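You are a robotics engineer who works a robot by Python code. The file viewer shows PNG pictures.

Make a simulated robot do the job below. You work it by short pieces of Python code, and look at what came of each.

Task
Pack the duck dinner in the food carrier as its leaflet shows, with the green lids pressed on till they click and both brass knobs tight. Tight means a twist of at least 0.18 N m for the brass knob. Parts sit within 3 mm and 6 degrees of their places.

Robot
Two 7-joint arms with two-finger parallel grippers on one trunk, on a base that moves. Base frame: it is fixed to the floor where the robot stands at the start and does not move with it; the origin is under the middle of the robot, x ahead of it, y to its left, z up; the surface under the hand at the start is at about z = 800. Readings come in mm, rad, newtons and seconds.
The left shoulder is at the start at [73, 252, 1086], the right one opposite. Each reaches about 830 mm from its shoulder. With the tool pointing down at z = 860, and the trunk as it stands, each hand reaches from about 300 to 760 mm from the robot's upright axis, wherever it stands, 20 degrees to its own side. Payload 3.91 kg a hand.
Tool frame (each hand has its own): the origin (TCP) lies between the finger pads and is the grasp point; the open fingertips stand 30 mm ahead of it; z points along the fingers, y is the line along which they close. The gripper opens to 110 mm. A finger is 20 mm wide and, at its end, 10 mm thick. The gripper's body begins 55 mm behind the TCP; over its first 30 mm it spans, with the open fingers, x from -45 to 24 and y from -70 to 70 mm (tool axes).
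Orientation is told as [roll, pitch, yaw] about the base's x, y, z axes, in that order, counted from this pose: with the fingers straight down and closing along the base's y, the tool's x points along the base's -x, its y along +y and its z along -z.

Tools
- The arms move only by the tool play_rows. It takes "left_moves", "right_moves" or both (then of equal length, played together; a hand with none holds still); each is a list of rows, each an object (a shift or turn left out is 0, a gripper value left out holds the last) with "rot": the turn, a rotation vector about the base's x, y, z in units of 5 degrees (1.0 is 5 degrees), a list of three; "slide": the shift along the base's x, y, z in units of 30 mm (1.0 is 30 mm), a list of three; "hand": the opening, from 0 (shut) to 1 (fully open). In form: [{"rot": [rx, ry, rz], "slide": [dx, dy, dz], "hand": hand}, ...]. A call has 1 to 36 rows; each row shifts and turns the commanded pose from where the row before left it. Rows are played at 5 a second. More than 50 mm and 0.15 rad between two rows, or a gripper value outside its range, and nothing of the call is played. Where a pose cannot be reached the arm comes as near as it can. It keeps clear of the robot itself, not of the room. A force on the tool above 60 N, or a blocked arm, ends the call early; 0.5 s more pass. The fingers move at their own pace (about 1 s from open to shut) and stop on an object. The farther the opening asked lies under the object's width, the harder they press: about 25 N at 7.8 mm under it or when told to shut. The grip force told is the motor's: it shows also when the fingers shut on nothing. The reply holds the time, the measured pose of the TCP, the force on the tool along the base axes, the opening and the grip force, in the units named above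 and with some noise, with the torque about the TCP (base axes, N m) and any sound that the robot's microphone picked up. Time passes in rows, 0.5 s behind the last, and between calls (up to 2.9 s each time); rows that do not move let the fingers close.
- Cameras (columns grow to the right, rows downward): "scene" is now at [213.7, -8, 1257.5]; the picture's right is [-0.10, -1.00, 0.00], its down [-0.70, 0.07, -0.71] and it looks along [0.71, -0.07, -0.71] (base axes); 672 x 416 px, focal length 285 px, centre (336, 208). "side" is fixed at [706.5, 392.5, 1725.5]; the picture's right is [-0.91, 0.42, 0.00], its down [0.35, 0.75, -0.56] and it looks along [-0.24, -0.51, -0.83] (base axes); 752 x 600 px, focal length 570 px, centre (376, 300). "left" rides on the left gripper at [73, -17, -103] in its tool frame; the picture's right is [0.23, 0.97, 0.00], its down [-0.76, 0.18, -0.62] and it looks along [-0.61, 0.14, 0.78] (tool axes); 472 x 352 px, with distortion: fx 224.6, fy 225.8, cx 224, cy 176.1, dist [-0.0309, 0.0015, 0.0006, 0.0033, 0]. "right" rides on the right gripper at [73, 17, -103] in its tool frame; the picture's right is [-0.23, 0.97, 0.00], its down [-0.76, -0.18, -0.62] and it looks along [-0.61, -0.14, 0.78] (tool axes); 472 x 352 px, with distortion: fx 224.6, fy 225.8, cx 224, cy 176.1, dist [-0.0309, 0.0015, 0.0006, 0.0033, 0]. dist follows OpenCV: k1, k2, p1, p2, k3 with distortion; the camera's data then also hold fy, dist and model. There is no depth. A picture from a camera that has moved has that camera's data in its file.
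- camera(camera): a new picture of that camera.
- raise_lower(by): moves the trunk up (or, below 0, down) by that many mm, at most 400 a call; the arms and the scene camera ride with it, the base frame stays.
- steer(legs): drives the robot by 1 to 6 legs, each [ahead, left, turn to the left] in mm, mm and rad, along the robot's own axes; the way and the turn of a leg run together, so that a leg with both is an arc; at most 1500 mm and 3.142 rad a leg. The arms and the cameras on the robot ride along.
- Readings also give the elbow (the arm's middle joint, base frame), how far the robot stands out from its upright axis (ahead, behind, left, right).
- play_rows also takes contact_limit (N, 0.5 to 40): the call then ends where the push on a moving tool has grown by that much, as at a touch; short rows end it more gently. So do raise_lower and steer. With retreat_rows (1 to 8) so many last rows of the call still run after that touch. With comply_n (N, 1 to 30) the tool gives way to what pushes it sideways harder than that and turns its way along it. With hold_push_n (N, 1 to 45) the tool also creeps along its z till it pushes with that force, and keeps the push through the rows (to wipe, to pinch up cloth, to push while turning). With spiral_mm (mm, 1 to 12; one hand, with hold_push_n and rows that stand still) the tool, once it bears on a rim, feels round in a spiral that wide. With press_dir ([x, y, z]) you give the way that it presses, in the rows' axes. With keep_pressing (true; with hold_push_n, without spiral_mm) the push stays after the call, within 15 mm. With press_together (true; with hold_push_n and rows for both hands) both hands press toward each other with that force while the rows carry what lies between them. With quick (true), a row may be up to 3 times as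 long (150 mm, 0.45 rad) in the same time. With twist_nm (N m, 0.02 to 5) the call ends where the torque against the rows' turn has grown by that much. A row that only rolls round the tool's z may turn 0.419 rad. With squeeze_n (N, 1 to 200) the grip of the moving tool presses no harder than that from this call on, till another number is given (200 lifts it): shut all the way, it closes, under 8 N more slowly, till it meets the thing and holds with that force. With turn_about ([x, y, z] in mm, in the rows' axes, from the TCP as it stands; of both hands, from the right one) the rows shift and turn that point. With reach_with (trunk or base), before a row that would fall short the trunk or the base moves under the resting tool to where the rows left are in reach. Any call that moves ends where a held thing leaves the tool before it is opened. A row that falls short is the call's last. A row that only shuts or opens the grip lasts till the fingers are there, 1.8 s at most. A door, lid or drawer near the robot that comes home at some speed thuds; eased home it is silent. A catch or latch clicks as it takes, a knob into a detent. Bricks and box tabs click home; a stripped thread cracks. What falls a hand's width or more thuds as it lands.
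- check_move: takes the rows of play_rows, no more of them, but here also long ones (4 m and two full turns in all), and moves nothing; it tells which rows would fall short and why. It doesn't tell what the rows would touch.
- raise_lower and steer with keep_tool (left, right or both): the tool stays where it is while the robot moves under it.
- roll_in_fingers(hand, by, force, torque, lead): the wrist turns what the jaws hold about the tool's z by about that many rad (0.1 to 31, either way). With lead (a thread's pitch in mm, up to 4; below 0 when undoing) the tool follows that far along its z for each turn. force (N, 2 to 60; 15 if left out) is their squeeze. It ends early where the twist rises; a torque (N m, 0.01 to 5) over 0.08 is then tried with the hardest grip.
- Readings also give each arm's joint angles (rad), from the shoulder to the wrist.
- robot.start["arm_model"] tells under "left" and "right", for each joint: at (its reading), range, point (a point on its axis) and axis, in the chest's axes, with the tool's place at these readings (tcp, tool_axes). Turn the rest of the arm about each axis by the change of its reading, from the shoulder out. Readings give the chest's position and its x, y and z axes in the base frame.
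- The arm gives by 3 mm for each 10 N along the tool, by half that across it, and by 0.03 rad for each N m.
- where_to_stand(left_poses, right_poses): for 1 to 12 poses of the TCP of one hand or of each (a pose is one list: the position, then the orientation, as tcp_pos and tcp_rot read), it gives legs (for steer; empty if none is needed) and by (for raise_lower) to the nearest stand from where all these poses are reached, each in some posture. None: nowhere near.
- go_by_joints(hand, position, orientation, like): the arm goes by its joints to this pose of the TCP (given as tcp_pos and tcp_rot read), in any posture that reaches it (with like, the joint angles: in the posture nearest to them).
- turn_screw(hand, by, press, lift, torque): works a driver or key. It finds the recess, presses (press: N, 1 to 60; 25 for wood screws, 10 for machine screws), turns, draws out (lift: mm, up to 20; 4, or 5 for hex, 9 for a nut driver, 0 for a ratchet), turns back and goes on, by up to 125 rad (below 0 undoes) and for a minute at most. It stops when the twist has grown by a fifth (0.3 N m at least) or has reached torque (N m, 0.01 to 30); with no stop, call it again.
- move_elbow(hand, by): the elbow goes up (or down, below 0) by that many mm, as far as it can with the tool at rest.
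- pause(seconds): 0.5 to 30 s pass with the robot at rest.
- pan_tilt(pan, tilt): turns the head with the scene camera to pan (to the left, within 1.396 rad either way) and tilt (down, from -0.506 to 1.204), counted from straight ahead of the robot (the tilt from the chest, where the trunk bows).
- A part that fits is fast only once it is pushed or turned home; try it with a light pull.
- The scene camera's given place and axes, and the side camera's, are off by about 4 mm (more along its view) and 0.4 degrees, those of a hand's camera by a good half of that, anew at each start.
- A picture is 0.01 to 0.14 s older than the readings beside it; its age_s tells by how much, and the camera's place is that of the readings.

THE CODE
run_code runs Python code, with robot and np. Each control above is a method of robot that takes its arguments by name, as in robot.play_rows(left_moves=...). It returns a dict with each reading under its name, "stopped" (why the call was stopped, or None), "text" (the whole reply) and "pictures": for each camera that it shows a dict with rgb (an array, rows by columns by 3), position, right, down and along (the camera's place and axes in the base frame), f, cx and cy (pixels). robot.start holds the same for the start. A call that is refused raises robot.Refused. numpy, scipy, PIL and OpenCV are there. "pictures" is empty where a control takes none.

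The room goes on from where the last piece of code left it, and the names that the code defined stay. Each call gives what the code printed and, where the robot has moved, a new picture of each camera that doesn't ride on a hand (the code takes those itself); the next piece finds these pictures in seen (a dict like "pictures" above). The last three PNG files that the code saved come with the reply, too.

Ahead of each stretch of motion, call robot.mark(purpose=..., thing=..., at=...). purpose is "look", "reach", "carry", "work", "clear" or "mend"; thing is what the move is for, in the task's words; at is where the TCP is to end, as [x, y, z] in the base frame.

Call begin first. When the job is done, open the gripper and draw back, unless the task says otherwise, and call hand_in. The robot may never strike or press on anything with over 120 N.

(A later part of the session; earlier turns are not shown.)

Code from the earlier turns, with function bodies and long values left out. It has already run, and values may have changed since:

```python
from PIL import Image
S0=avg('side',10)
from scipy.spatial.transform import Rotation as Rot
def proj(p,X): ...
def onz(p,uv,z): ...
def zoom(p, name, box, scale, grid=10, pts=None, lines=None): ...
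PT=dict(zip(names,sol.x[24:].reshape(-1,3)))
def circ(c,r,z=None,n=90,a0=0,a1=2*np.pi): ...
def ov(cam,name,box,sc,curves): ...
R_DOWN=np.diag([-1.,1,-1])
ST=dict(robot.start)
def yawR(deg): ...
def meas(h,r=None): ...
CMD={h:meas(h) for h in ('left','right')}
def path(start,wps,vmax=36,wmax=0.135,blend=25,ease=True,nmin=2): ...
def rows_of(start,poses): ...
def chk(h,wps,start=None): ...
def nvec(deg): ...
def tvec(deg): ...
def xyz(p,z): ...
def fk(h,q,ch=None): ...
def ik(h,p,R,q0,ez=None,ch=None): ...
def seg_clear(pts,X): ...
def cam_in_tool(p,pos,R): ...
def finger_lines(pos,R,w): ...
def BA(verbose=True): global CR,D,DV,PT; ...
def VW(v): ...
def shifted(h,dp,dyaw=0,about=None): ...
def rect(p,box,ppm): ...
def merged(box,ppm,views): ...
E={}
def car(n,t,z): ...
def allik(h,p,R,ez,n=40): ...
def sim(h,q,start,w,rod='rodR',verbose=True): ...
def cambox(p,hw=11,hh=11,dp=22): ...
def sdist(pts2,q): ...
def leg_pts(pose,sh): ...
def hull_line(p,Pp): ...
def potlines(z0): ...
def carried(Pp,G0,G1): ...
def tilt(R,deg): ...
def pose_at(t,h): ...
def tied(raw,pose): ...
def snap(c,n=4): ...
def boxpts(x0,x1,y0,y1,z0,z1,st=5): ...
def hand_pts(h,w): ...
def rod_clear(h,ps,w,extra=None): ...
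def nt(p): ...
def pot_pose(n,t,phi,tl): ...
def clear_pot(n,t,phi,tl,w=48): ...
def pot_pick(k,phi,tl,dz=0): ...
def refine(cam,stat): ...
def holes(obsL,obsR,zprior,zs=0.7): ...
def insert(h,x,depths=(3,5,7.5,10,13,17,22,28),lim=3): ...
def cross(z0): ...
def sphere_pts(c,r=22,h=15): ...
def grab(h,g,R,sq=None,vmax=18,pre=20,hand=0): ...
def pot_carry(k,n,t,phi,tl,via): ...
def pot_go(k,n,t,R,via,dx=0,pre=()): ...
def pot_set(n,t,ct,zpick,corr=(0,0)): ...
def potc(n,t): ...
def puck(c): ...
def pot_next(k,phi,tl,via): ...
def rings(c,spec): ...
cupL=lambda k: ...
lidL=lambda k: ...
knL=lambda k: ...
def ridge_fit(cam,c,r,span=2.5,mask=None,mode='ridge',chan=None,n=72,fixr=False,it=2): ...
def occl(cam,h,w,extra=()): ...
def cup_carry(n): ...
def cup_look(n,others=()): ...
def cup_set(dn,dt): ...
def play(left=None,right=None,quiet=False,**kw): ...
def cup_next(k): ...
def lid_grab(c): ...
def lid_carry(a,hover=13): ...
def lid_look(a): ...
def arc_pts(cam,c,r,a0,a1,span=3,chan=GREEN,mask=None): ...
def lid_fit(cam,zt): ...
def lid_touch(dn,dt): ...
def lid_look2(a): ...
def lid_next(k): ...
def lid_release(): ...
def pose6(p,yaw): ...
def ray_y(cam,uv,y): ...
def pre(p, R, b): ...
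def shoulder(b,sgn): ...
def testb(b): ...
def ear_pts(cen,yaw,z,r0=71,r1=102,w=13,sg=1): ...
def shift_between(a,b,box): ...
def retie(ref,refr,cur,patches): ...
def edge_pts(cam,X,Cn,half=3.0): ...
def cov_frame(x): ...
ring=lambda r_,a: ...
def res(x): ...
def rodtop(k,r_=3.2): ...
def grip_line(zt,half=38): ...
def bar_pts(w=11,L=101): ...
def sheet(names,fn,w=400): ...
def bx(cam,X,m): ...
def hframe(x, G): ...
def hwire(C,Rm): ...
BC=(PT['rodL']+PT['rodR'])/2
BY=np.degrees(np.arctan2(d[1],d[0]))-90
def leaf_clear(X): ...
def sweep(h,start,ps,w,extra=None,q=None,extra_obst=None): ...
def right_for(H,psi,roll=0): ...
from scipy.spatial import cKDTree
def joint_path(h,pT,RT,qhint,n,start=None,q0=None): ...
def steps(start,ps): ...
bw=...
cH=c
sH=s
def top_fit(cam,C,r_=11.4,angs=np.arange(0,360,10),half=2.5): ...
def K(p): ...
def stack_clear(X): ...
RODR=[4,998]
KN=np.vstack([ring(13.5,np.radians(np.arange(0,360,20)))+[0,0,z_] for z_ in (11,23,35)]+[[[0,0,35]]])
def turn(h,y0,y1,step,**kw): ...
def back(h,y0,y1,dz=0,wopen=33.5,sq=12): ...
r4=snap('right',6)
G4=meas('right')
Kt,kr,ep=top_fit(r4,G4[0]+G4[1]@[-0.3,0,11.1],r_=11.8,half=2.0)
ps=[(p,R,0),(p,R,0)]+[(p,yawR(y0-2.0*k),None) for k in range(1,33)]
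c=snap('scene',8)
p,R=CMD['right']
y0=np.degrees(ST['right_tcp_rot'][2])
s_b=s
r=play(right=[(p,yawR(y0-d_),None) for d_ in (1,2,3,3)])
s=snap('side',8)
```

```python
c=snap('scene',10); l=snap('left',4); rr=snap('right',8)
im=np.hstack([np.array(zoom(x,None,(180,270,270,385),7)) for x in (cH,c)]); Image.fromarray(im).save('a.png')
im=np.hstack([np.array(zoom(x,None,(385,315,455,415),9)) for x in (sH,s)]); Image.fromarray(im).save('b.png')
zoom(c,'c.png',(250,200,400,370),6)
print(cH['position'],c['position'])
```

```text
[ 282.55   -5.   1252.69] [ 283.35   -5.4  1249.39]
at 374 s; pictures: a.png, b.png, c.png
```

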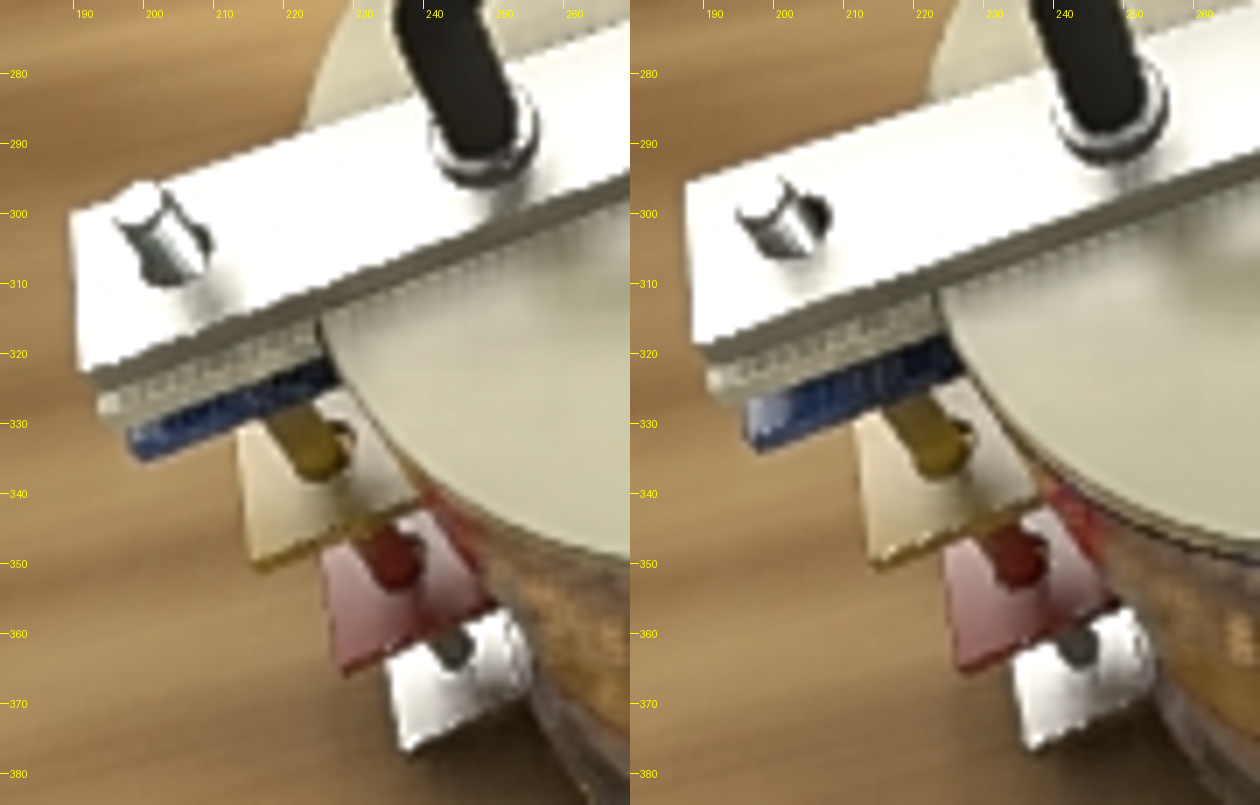

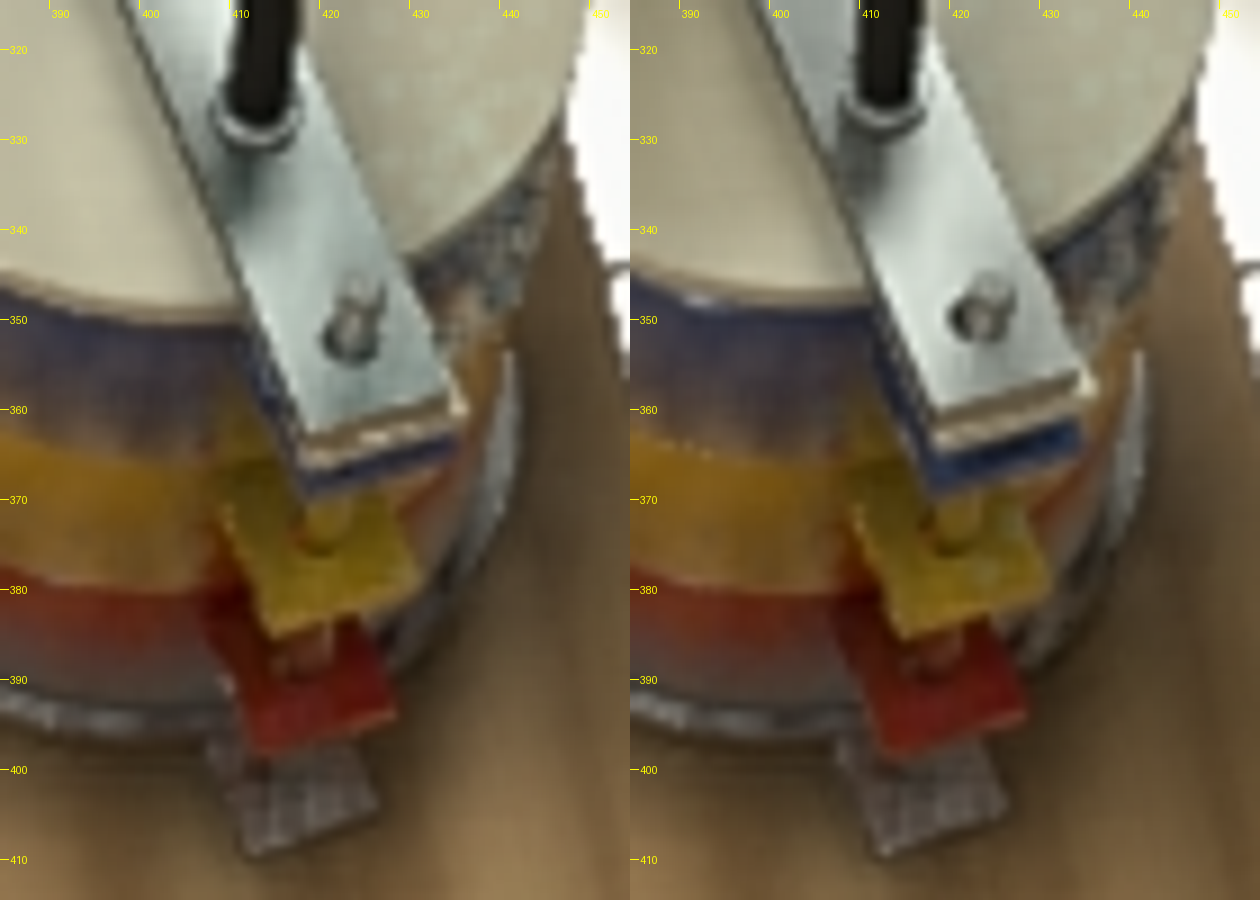

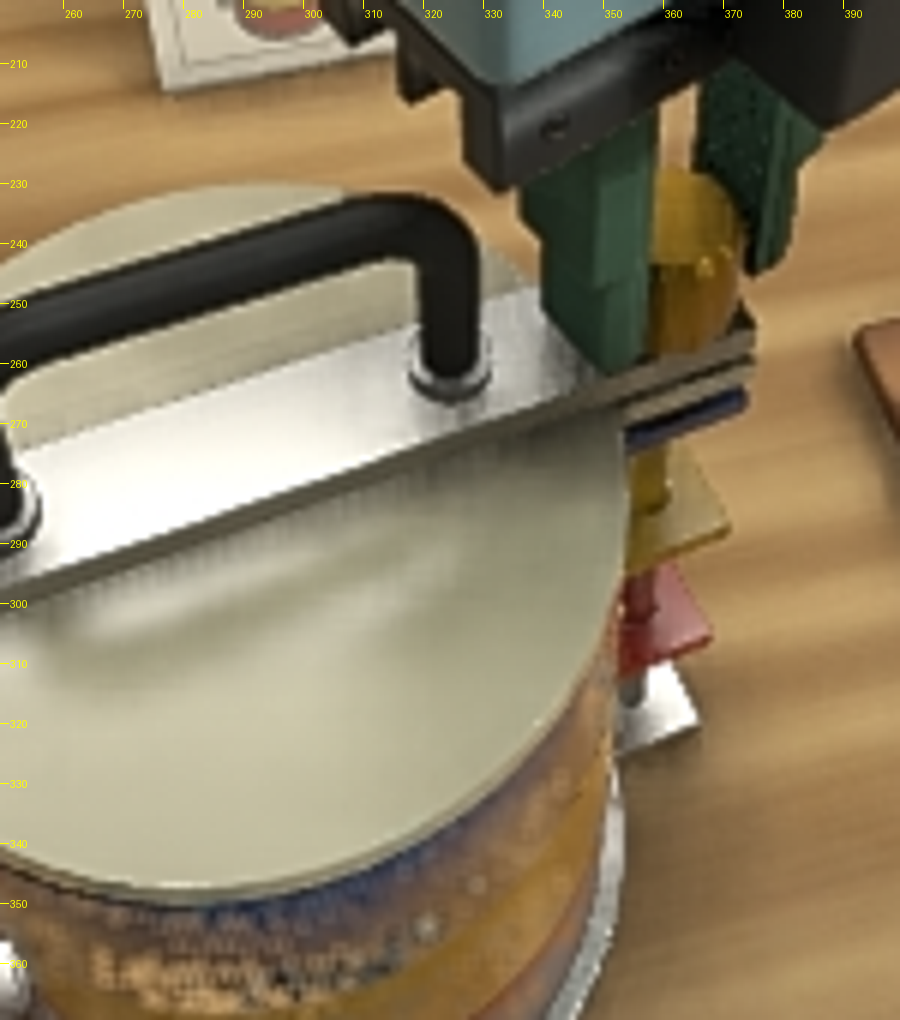

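```python
p,R=CMD['right']; y0=np.degrees(Rot.from_matrix(R@R_DOWN.T).as_euler('xyz')[2]); s_b=s
robot.mark(purpose='work',thing='brass knob',at=p.tolist())
r=play(right=[(p,yawR(y0-d_),None) for d_ in np.arange(2,25,2)],twist_nm=0.2)
print(y0,np.degrees(r['right_tcp_rot'][2])-y0)
s=snap('side',4)
for nm,b_ in (('stand ear',(408,397,430,413)),('bar end',(412,340,438,366))): print(nm,shift_between(s_b,s,b_))
im=np.hstack([np.array(zoom(x,None,(385,315,455,415),8)) for x in (s_b,s)]); Image.fromarray(im).save('b.png')
```

```text
t 375.1 stopped: stopped in row 2 (right hand): the torque grew by the amount asked; the commanded pose is now the measured one
  right [445.4, -128.5, 1016.4] [  -0.23   -0.11 -173.55] F [0.1, 0.3, -0.7] M [0.13, -0.01, -0.12] w 25.8 g 23.2 elb [281.4, -390.7, 1202.0]
  > right joints allow a turn about the tool's z of: [2.269, -4.014]
  > stopped in row 2 (right hand): the torque grew by the amount asked; the commanded pose is now the measured one
-172.88198625628908 -0.6669298888372737
stand ear [0.01 0.03]
bar end [ 0.04 -0.2 ]
at 375 s; pictures: scene, side, b.png
```

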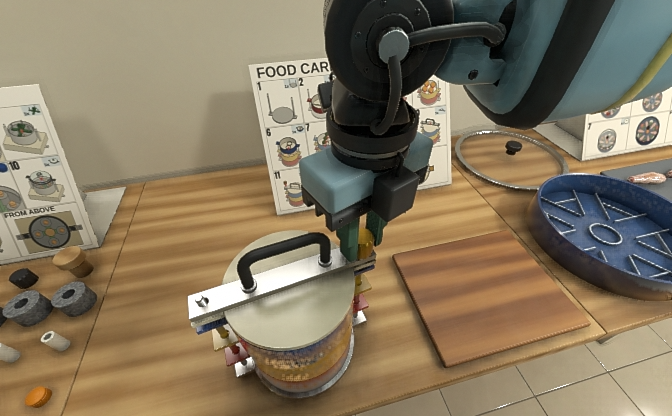

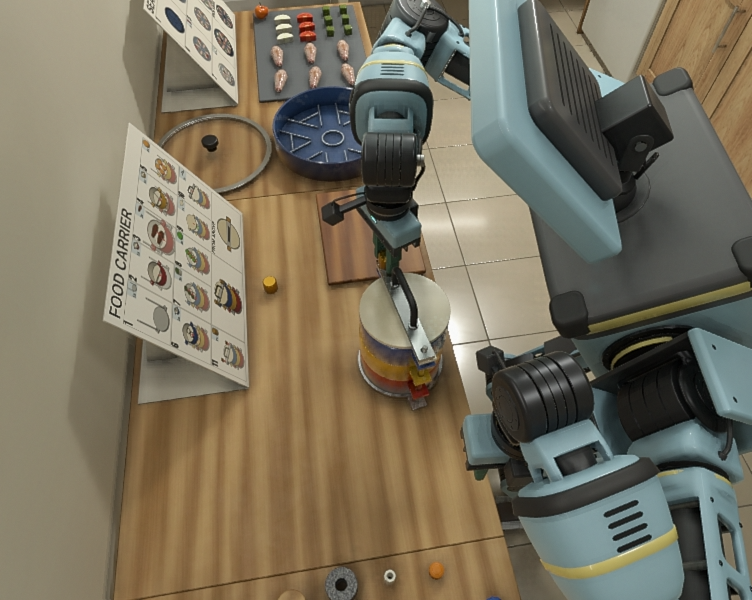

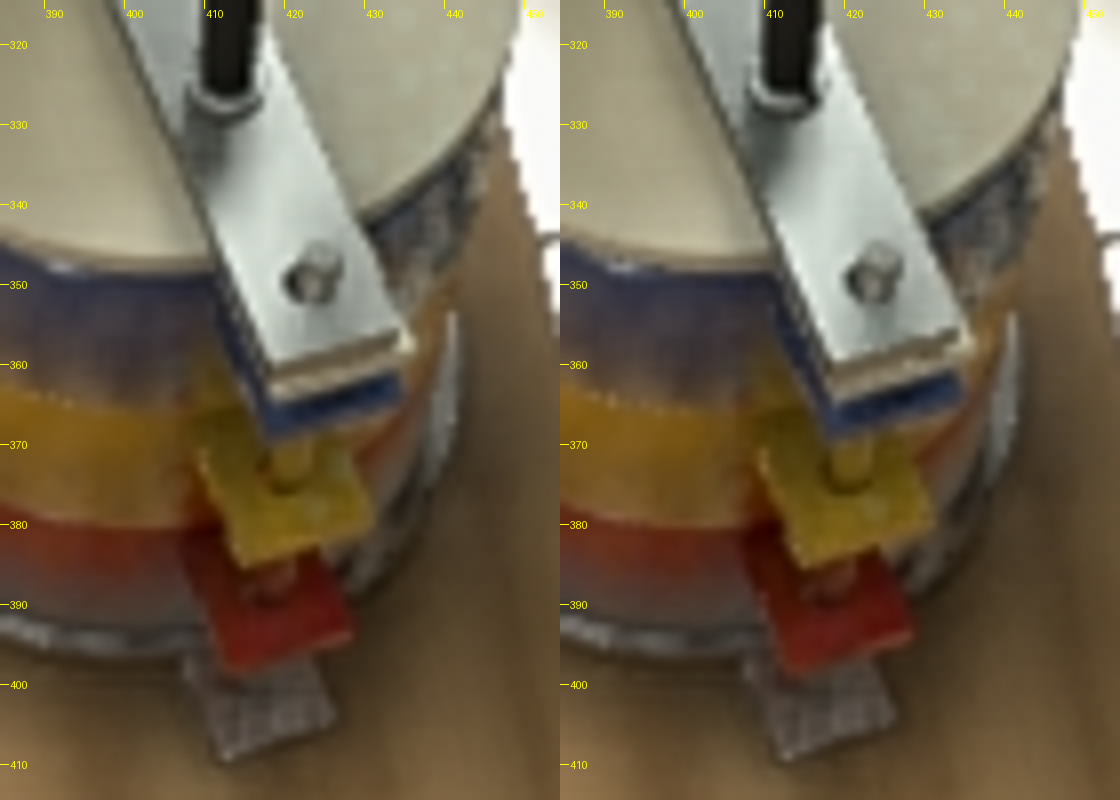

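```python
p,R=CMD['right']; p=xyz(np.array([445.0,-128.1,0]),p[2]); y0=np.degrees(ST['right_tcp_rot'][2])
kF=onz(rr if False else S0,[proj(S0,[E['knobF']])[0]],824)[0]; kF=xyz(E['knobF'],824)+[0.3,-1,0]; Rk2=yawR(-60)
W=[(xyz(p,1078),yawR(y0+8),None),(np.array([530.,-225.,1050.]),yawR(-115),40),(np.array([605.,-285.,940.]),yawR(-68),None),(xyz(kF,872),Rk2,None)]
pre_=[(p,yawR(y0),34),(p,yawR(y0),34),(p+[0,0,6],yawR(y0),None),(p+[0,0,18],yawR(y0),None)]
ps=path((p+[0,0,18],yawR(y0)),W,vmax=32,blend=22,ease=False); ps=ps[:-1]+[((ps[-2][0]*0.3+ps[-1][0]*0.7),ps[-1][1],None),ps[-1],ps[-1]]
RODR[:]=[13.7,1006]
o,q=sweep('right',(p+[0,0,18],yawR(y0)),ps,34); t=chk('right',pre_+ps+[(xyz(kF,835),Rk2)]); print(np.round(o[:,0]),np.round(o[:,:5].min(0)),t,steps(CMD['right'],pre_+ps))
if t.startswith('every') and o[3:,:5].min()>15 and o[:3,0].min()>3:
    robot.mark(purpose='reach',thing='brass knob',at=xyz(kF,835).tolist())
    r=play(right=pre_+ps)
    rr=snap('right',8); c=snap('scene',10); s=snap('side',8)
    Kf,kr,ep=top_fit(rr,kF,r_=11.9,half=3.0); m=meas('right'); print(Kf,kr,(Kf-m[0])@m[1])
    zoom(rr,'a.png',(170,70,290,170),8,pts=ep,lines=[proj(rr,circ(xyz(Kf,800),13.5))])
    ov(c,'b.png',(170,200,400,400),5,bw); ov(s,'c.png',(345,235,465,415),6,bw)
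```

```text
[  6.  13.  23.  32.  33.  41.  54.  69.  86.  97. 107. 114. 126. 130. 126. 123. 122. 124. 126.] [  6.  42.  42. 139. 108.] every row is in reach (np.float64(28.377856365468936), 0.1282700137350961)
t 380.1 stopped: None
  right [616.7, -292.6, 871.7] [ -0.11  -0.11 -59.59] F [1.0, 0.0, -0.8] M [0.0, 0.01, 0.03] w 39.9 g 0.1 elb [321.6, -378.5, 1076.9]
  > right joints allow a turn about the tool's z of: [4.712, -1.222]
[ 616.55 -294.11  824.  ] 11.894923050219434 [-1.13 -0.8  47.7 ]
at 380 s; pictures: scene, side, a.png, b.png, c.png
```

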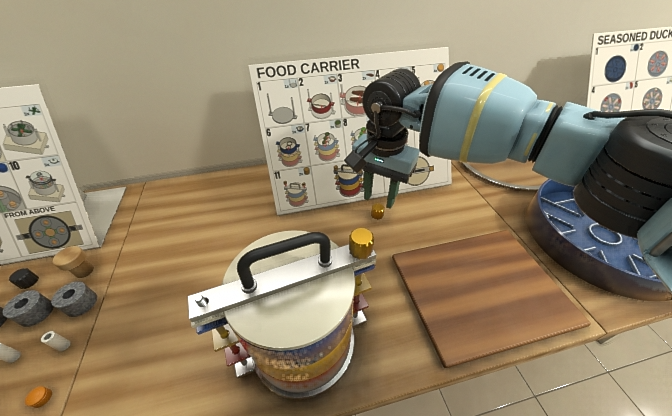

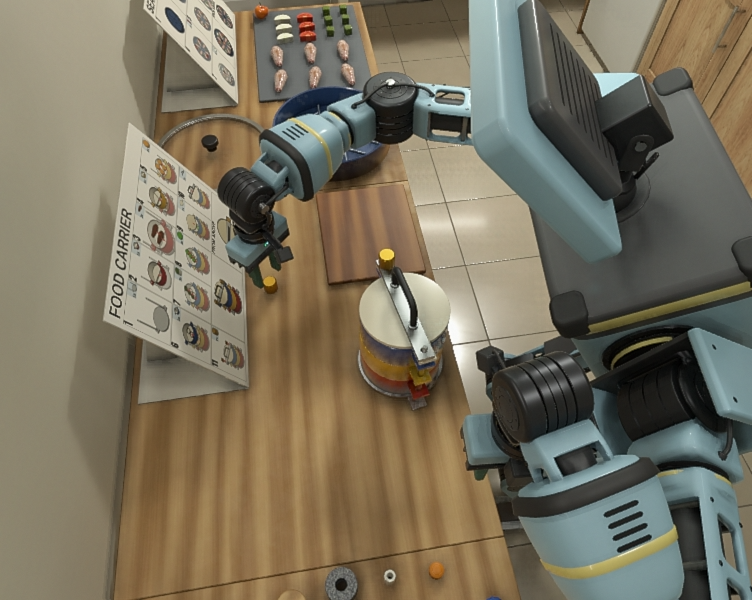

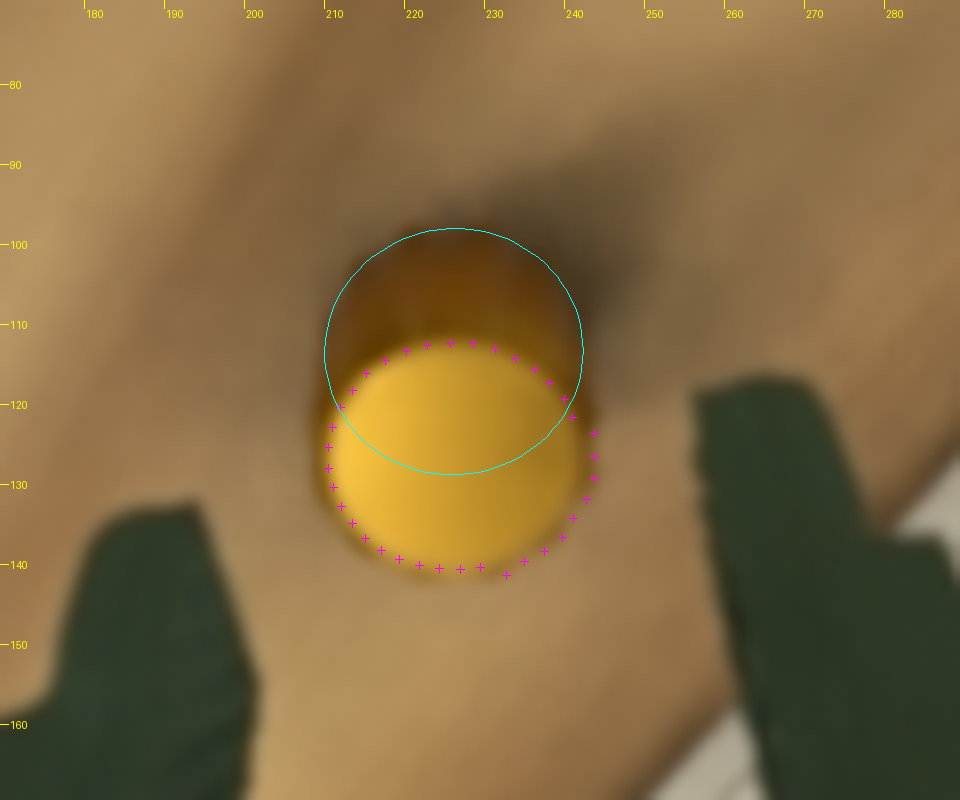

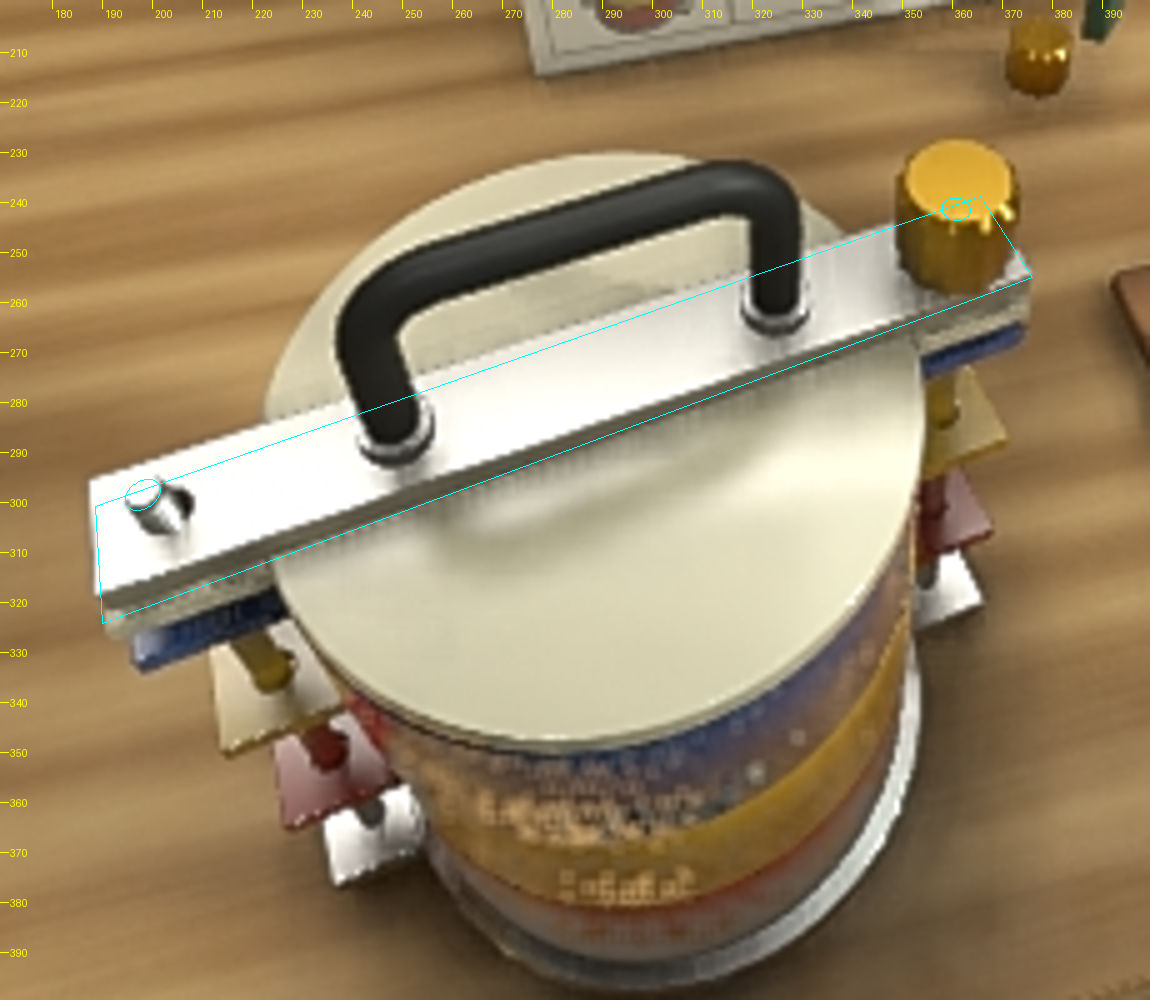

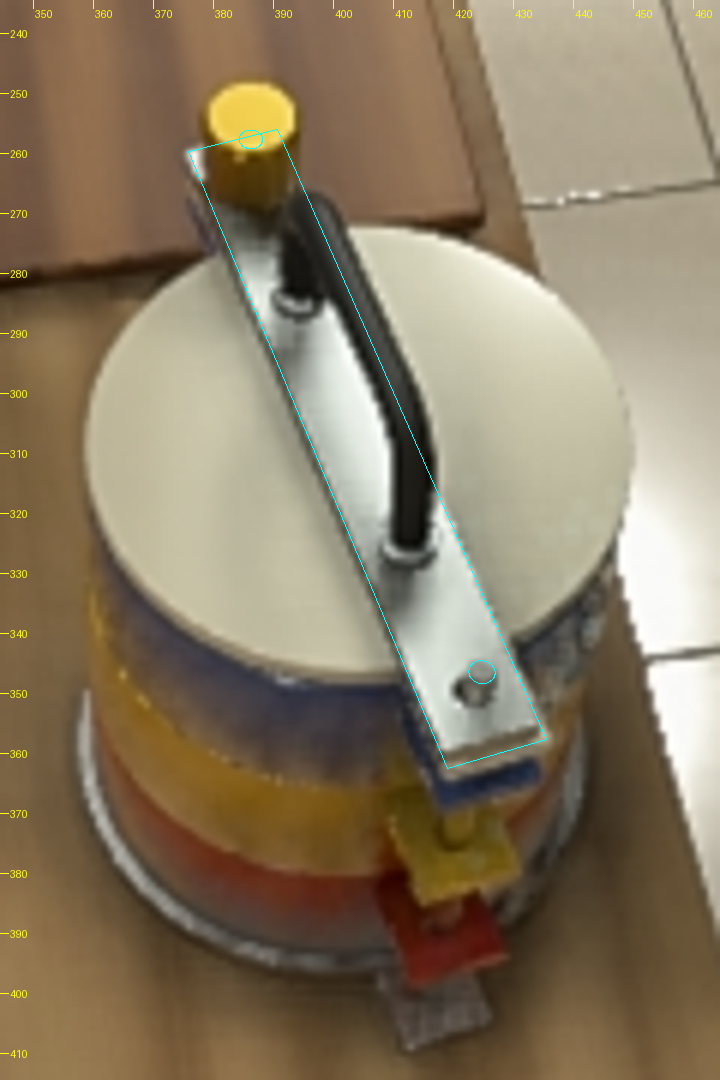

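```python
g=xyz(CMD['right'][0]+(Kf-m[0])+0.3*m[1][:,0],835)
robot.mark(purpose='reach',thing='brass knob',at=g.tolist())
ps=path(CMD['right'],[(g+[0,0,20],Rk2,None),(g,Rk2,None)],vmax=14,blend=6)+[(g,Rk2,None),(g,Rk2,0),(g,Rk2,0)]
r=play(right=ps,squeeze_n=200)
r0=snap('right',8); G0=meas('right')
K0,kr,ep=top_fit(r0,xyz(G0[0],824),r_=11.8,half=2.0); print(kr,(K0-G0[0])@G0[1])
zoom(r0,'a.png',(170,100,290,200),7,pts=ep,lines=[proj(r0,circ(xyz(K0,800),13.5))])
def stack_clear(X):
    d=X[:,:2]-np.array(BC[:2]); rr_=np.hypot(d[:,0],d[:,1]); n_=d@nvec(BY)[:2]; t_=d@tvec(BY)[:2]; z=X[:,2]
    a=np.hypot(np.maximum(rr_-76,0),np.maximum(z-980,0))
    box=lambda hn,ht,zt: np.sqrt(np.maximum(abs(n_)-hn,0)**2+np.maximum(abs(t_)-ht,0)**2+np.maximum(z-zt,0)**2)
    ro=np.hypot(np.maximum(np.hypot(n_,abs(t_)-87)-RODR[0],0),np.maximum(z-RODR[1],0))
    return np.min([a,box(14,102,989),box(6,48,1042),ro],0).min()
p,R=CMD['right']; Rk3=yawR(30)
W=[(xyz(p,900),R,None),(np.array([590.,-150.,1050.]),yawR(-15),None),(car(75,75,1068),yawR(20),None),(xyz(PT['rodL'],1062),Rk3,None)]
ps=path(CMD['right'],W,vmax=32,blend=45); o,q=sweep('right',CMD['right'],ps,26.4,KN)
pl=path(CMD['left'],[(np.array([480.,320.,1060.]),yawR(75),None)],vmax=14)
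ex=[(xyz(PT['rodL'],1016),yawR(a),None) for a in (30,-30,-90,-150,-210,-270)]
pl_=pl+[pl[-1]]*(len(ps)+len(ex)-len(pl))
t=robot.check_move(left_moves=rows_of(CMD['left'],pl_),right_moves=rows_of(CMD['right'],ps+ex))['text']
print(np.round(o[:,0]),np.round(o[:,:5].min(0)),t,q,np.round(fk('right',q)[2][[3,5]]))
XL=cKDTree(pl[-1][0]+hand_pts('left',40)@pl[-1][1].T); print([round(XL.query(a+hand_pts('right',34)@A.T)[0].min()) for a,A,_ in ex], sweep('left',CMD['left'],pl,40)[0][:,:5].min(0))
```

```text
t 382.1 stopped: None
  right [616.1, -294.0, 835.1] [ -0.11  -0.11 -59.7 ] F [0.1, -0.5, -0.5] M [-0.04, -0.02, -0.01] w 26.2 g 25.1 elb [319.3, -379.2, 1056.1]
  > left_mean force: [-0.06, 0.2, -0.09]
  > right_mean force: [0.3, -0.13, 0.15]
  > right joints allow a turn about the tool's z of: [4.712, -1.222]
11.856212372105652 [-1.31  0.04 11.1 ]
[126. 126. 123. 113. 102.  97.  97.  95.  95.  80.  66.  53.  48.  48.  49.  39.  24.  15.  14.] [ 14.  28.   2. 109.  94.] left hand would fall short: row 8, 9, 10, 11, 12, 13, 14, 15, 16, 17, 18, 19, 20, 21, 22, 23, 24, 25 (row 8: joint 1, 6 at its end (1 is at the shoulder); short by 4.0 mm and 0.0 rad; another posture of the arm reaches the last pose; with reach_with the robot looks for a place from which the rows are in reach) [ 2.4  -0.12 -1.32  1.58 -1.28  1.78 -2.32] [[ 370. -239. 1180.]
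 [ 465.   46. 1252.]]
[114, 111, 69, 114, 111, 123] [162.96 459.48 220.12 239.22 516.77]
at 382 s; pictures: scene, side, a.png
```

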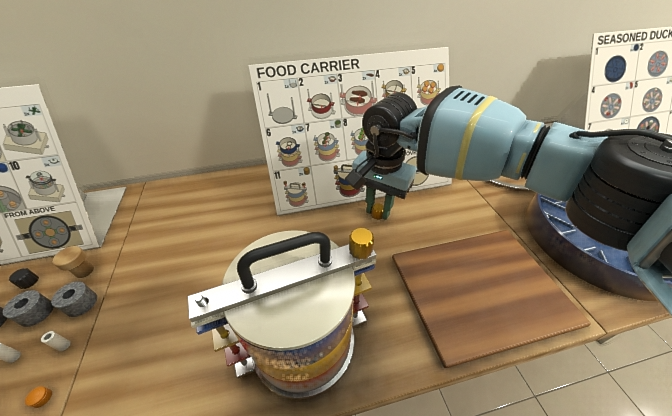

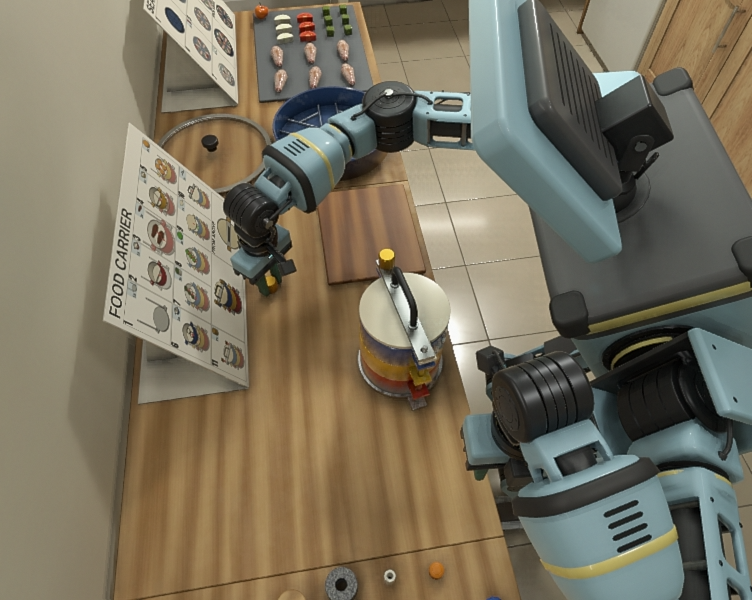

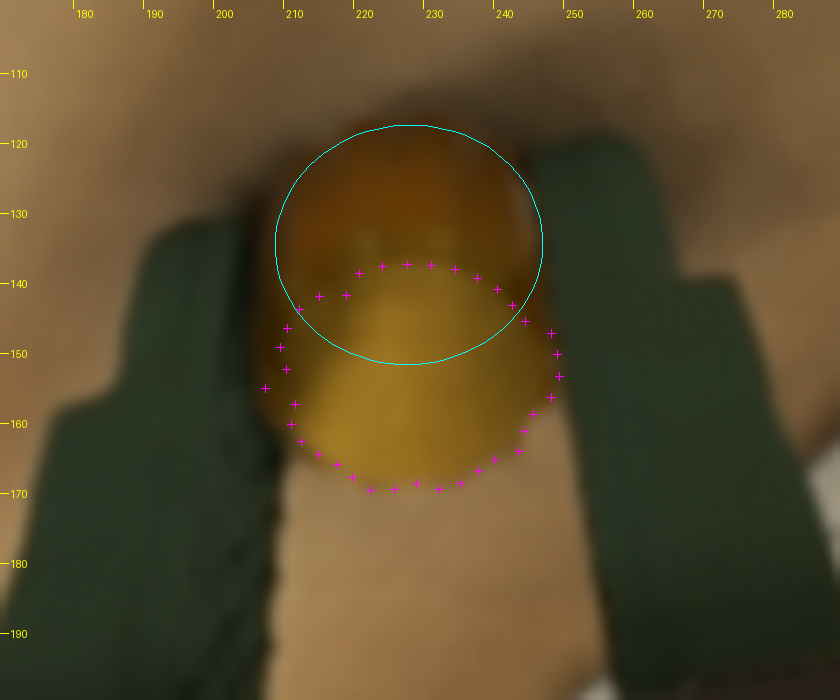

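```python
pl=path(CMD['left'],[(np.array([535.,320.,1045.]),yawR(75),None)],vmax=14)
pl_=pl+[pl[-1]]*(len(ps)+len(ex)-len(pl))
t=robot.check_move(left_moves=rows_of(CMD['left'],pl_),right_moves=rows_of(CMD['right'],ps+ex))['text']; print(t)
XL=cKDTree(pl[-1][0]+hand_pts('left',40)@pl[-1][1].T); dm=[round(XL.query(a+hand_pts('right',34)@A.T)[0].min()) for a,A,_ in ex+ps]; print(dm)
if t.startswith('every') and min(dm)>40:
    robot.mark(purpose='carry',thing='brass knob',at=xyz(PT['rodL'],1020).tolist())
    r=play(left=pl,right=ps+[ps[-1]]*2)
    r1=snap('right',10); c=snap('scene',10); s=snap('side',8); G1=meas('right')
    Kt,kr,ep=top_fit(r1,G1[0]+G1[1]@[-0.8,0,11.1],r_=11.8,half=2.0); print(kr,(Kt-G1[0])@G1[1])
    Kc=G1[0]+G1[1]@[-0.8,0,35]
    cv=[circ(Kc,13.5),circ(Kc+[0,0,24],12),circ(PT['rodL'],3.2),circ(xyz(PT['rodL'],988),5)]
    ov(r1,'a.png',(170,70,290,190),8,cv); zoom(r1,'b.png',(195,80,260,135),15,grid=5); ov(c,'c.png',(150,230,250,330),9,cv); print(proj(r1,[PT['rodL']]))
```

```text
every row is in reach
[128, 122, 77, 123, 122, 133, 441, 433, 421, 401, 376, 356, 339, 325, 313, 294, 266, 237, 208, 176, 144, 125, 123, 125, 127]
t 386.4 stopped: None
  left [536.1, 319.4, 1045.8] [ 0.4   0.17 74.77] F [-0.1, 0.1, 0.2] M [0.02, 0.03, 0.02] w 39.8 g 0.0 elb [424.3, 573.5, 1101.7]
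  right [464.1, 45.1, 1062.7] [ 0.06 -0.11 30.25] F [-0.3, -0.2, -1.1] M [-0.01, -0.03, 0.02] w 26.2 g 24.9 elb [367.0, -241.7, 1191.2]
  > left_mean force: [-0.26, 0.14, 0.11]
  > right_mean force: [0.29, 0.27, -0.66]
  > left joints allow a turn about the tool's z of: [2.443, -3.491]
  > right joints allow a turn about the tool's z of: [3.491, -0.698]
11.9194336943348 [-0.87 -0.3  11.1 ]
[[227.69 117.17]]
at 386 s; pictures: scene, side, a.png, b.png, c.png
```

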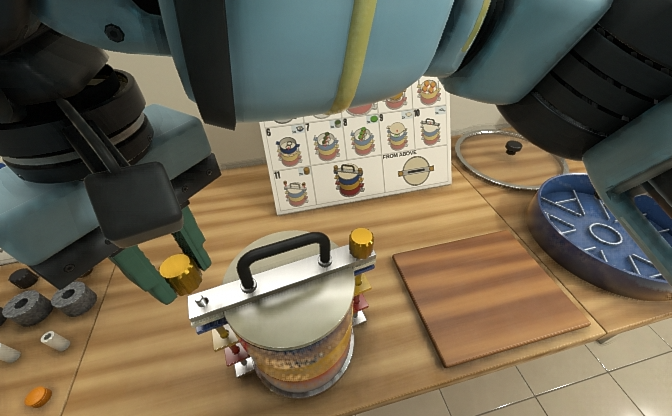

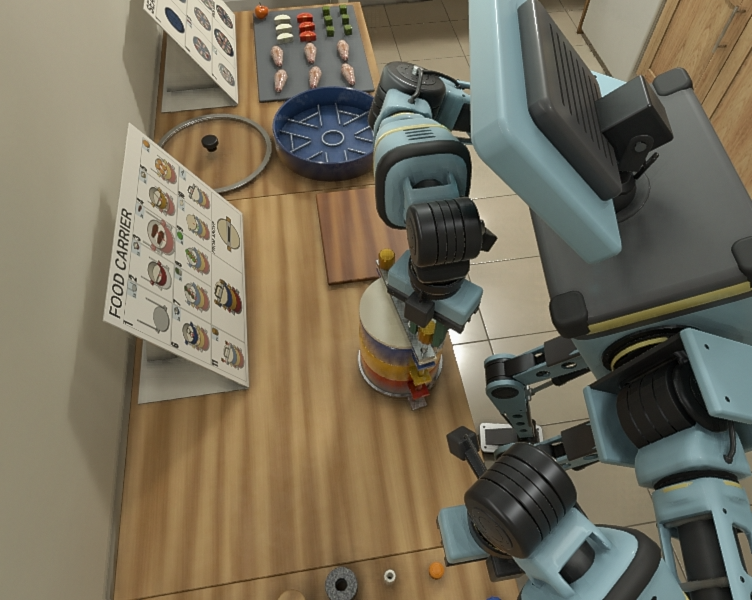

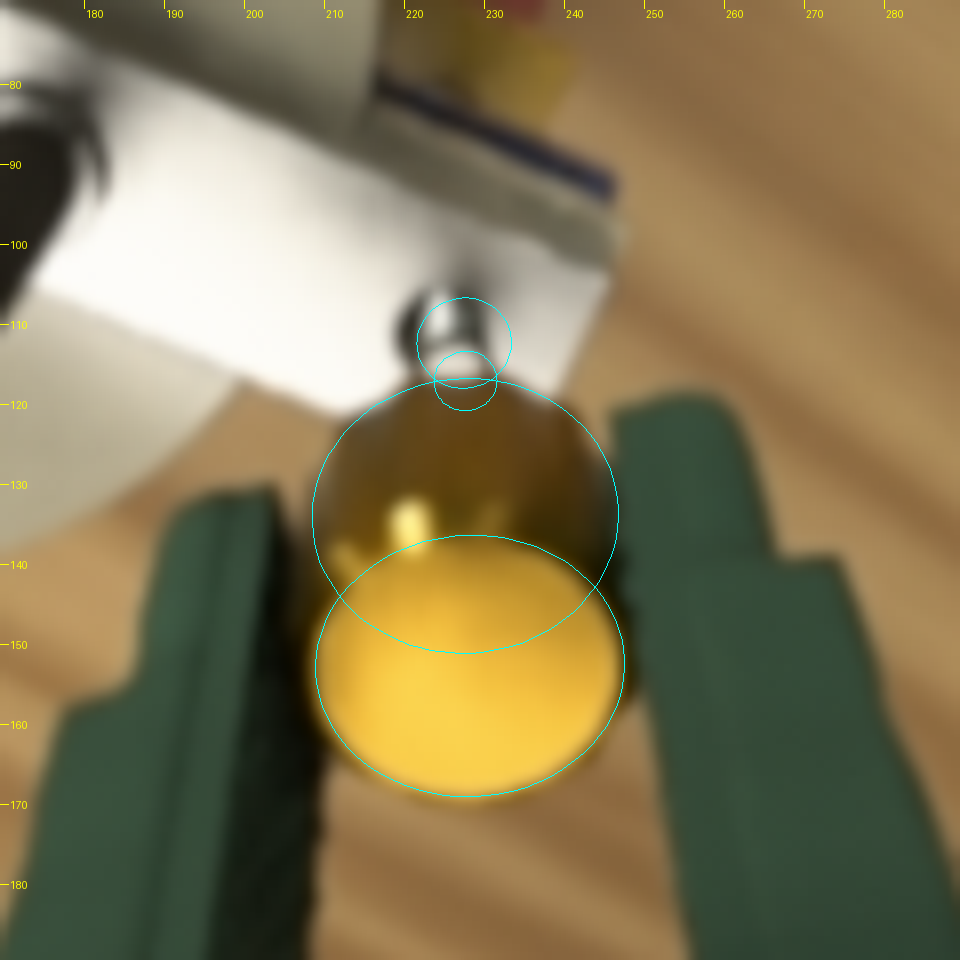

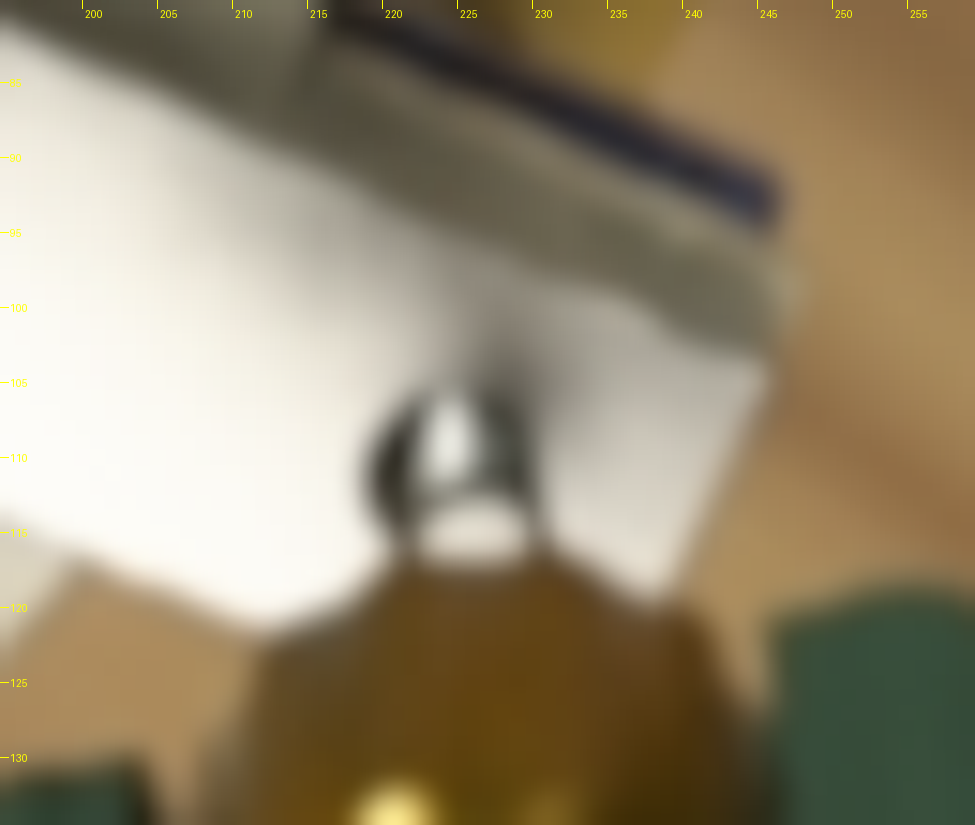

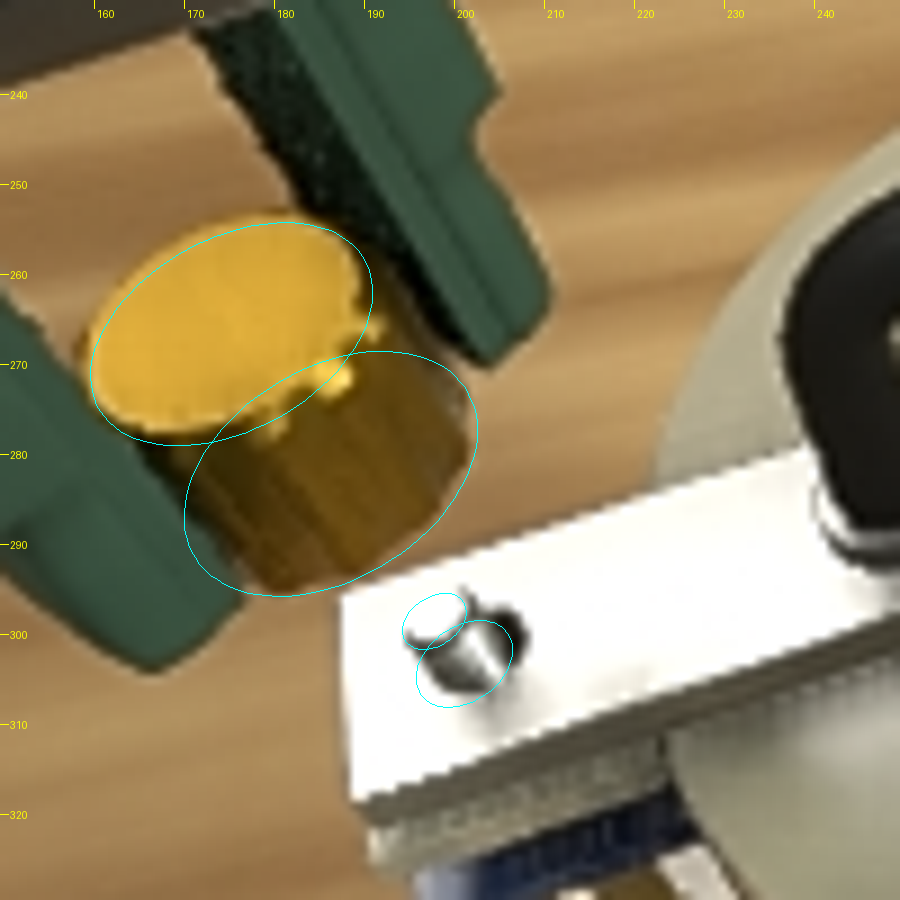

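```python
rodv=onz(r1,[(226.1,116.1)],997.4)[0]; Kc=G1[0]+G1[1]@[-0.7,0,35]; dxy=xyz(rodv-Kc,0); print(rodv,dxy)
s_up=s; c_up=c
p,R=CMD['right']; p=p+dxy
robot.mark(purpose='carry',thing='brass knob',at=xyz(p,1020).tolist())
r=play(right=[(p-[0,0,d_],R,None) for d_ in (5,11,17,22,25.5,28,30,32,34,36,38,39.5,41,42.5,44,45.5,47)],contact_limit=5)
r2=snap('right',8); c=snap('scene',8); s=snap('side',8)
zoom(r2,'a.png',(170,70,290,190),7); zoom(c,'b.png',(160,250,300,390),7)
im=np.hstack([np.array(zoom(x,None,(385,315,455,415),8)) for x in (sH,s)]); Image.fromarray(im).save('c.png')
```

```text
[464.51  44.63 997.4 ] [-0.24 -0.88  0.  ]
t 390.4 stopped: stopped in row 17 (right hand): the force on the tool changed by as much as was asked; the commanded pose now lies on the row's line, as far along as the tool got
  right [463.9, 44.2, 1020.8] [ 0.   -0.06 30.25] F [-0.8, 0.4, 0.1] M [-0.01, -0.04, -0.03] w 26.2 g 24.9 elb [369.2, -245.6, 1176.3]
  > right joints allow a turn about the tool's z of: [4.014, -0.698]
  > stopped in row 17 (right hand): the force on the tool changed by as much as was asked; the commanded pose now lies on the row's line, as far along as the tool got
at 390 s; pictures: scene, side, a.png, b.png, c.png
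```

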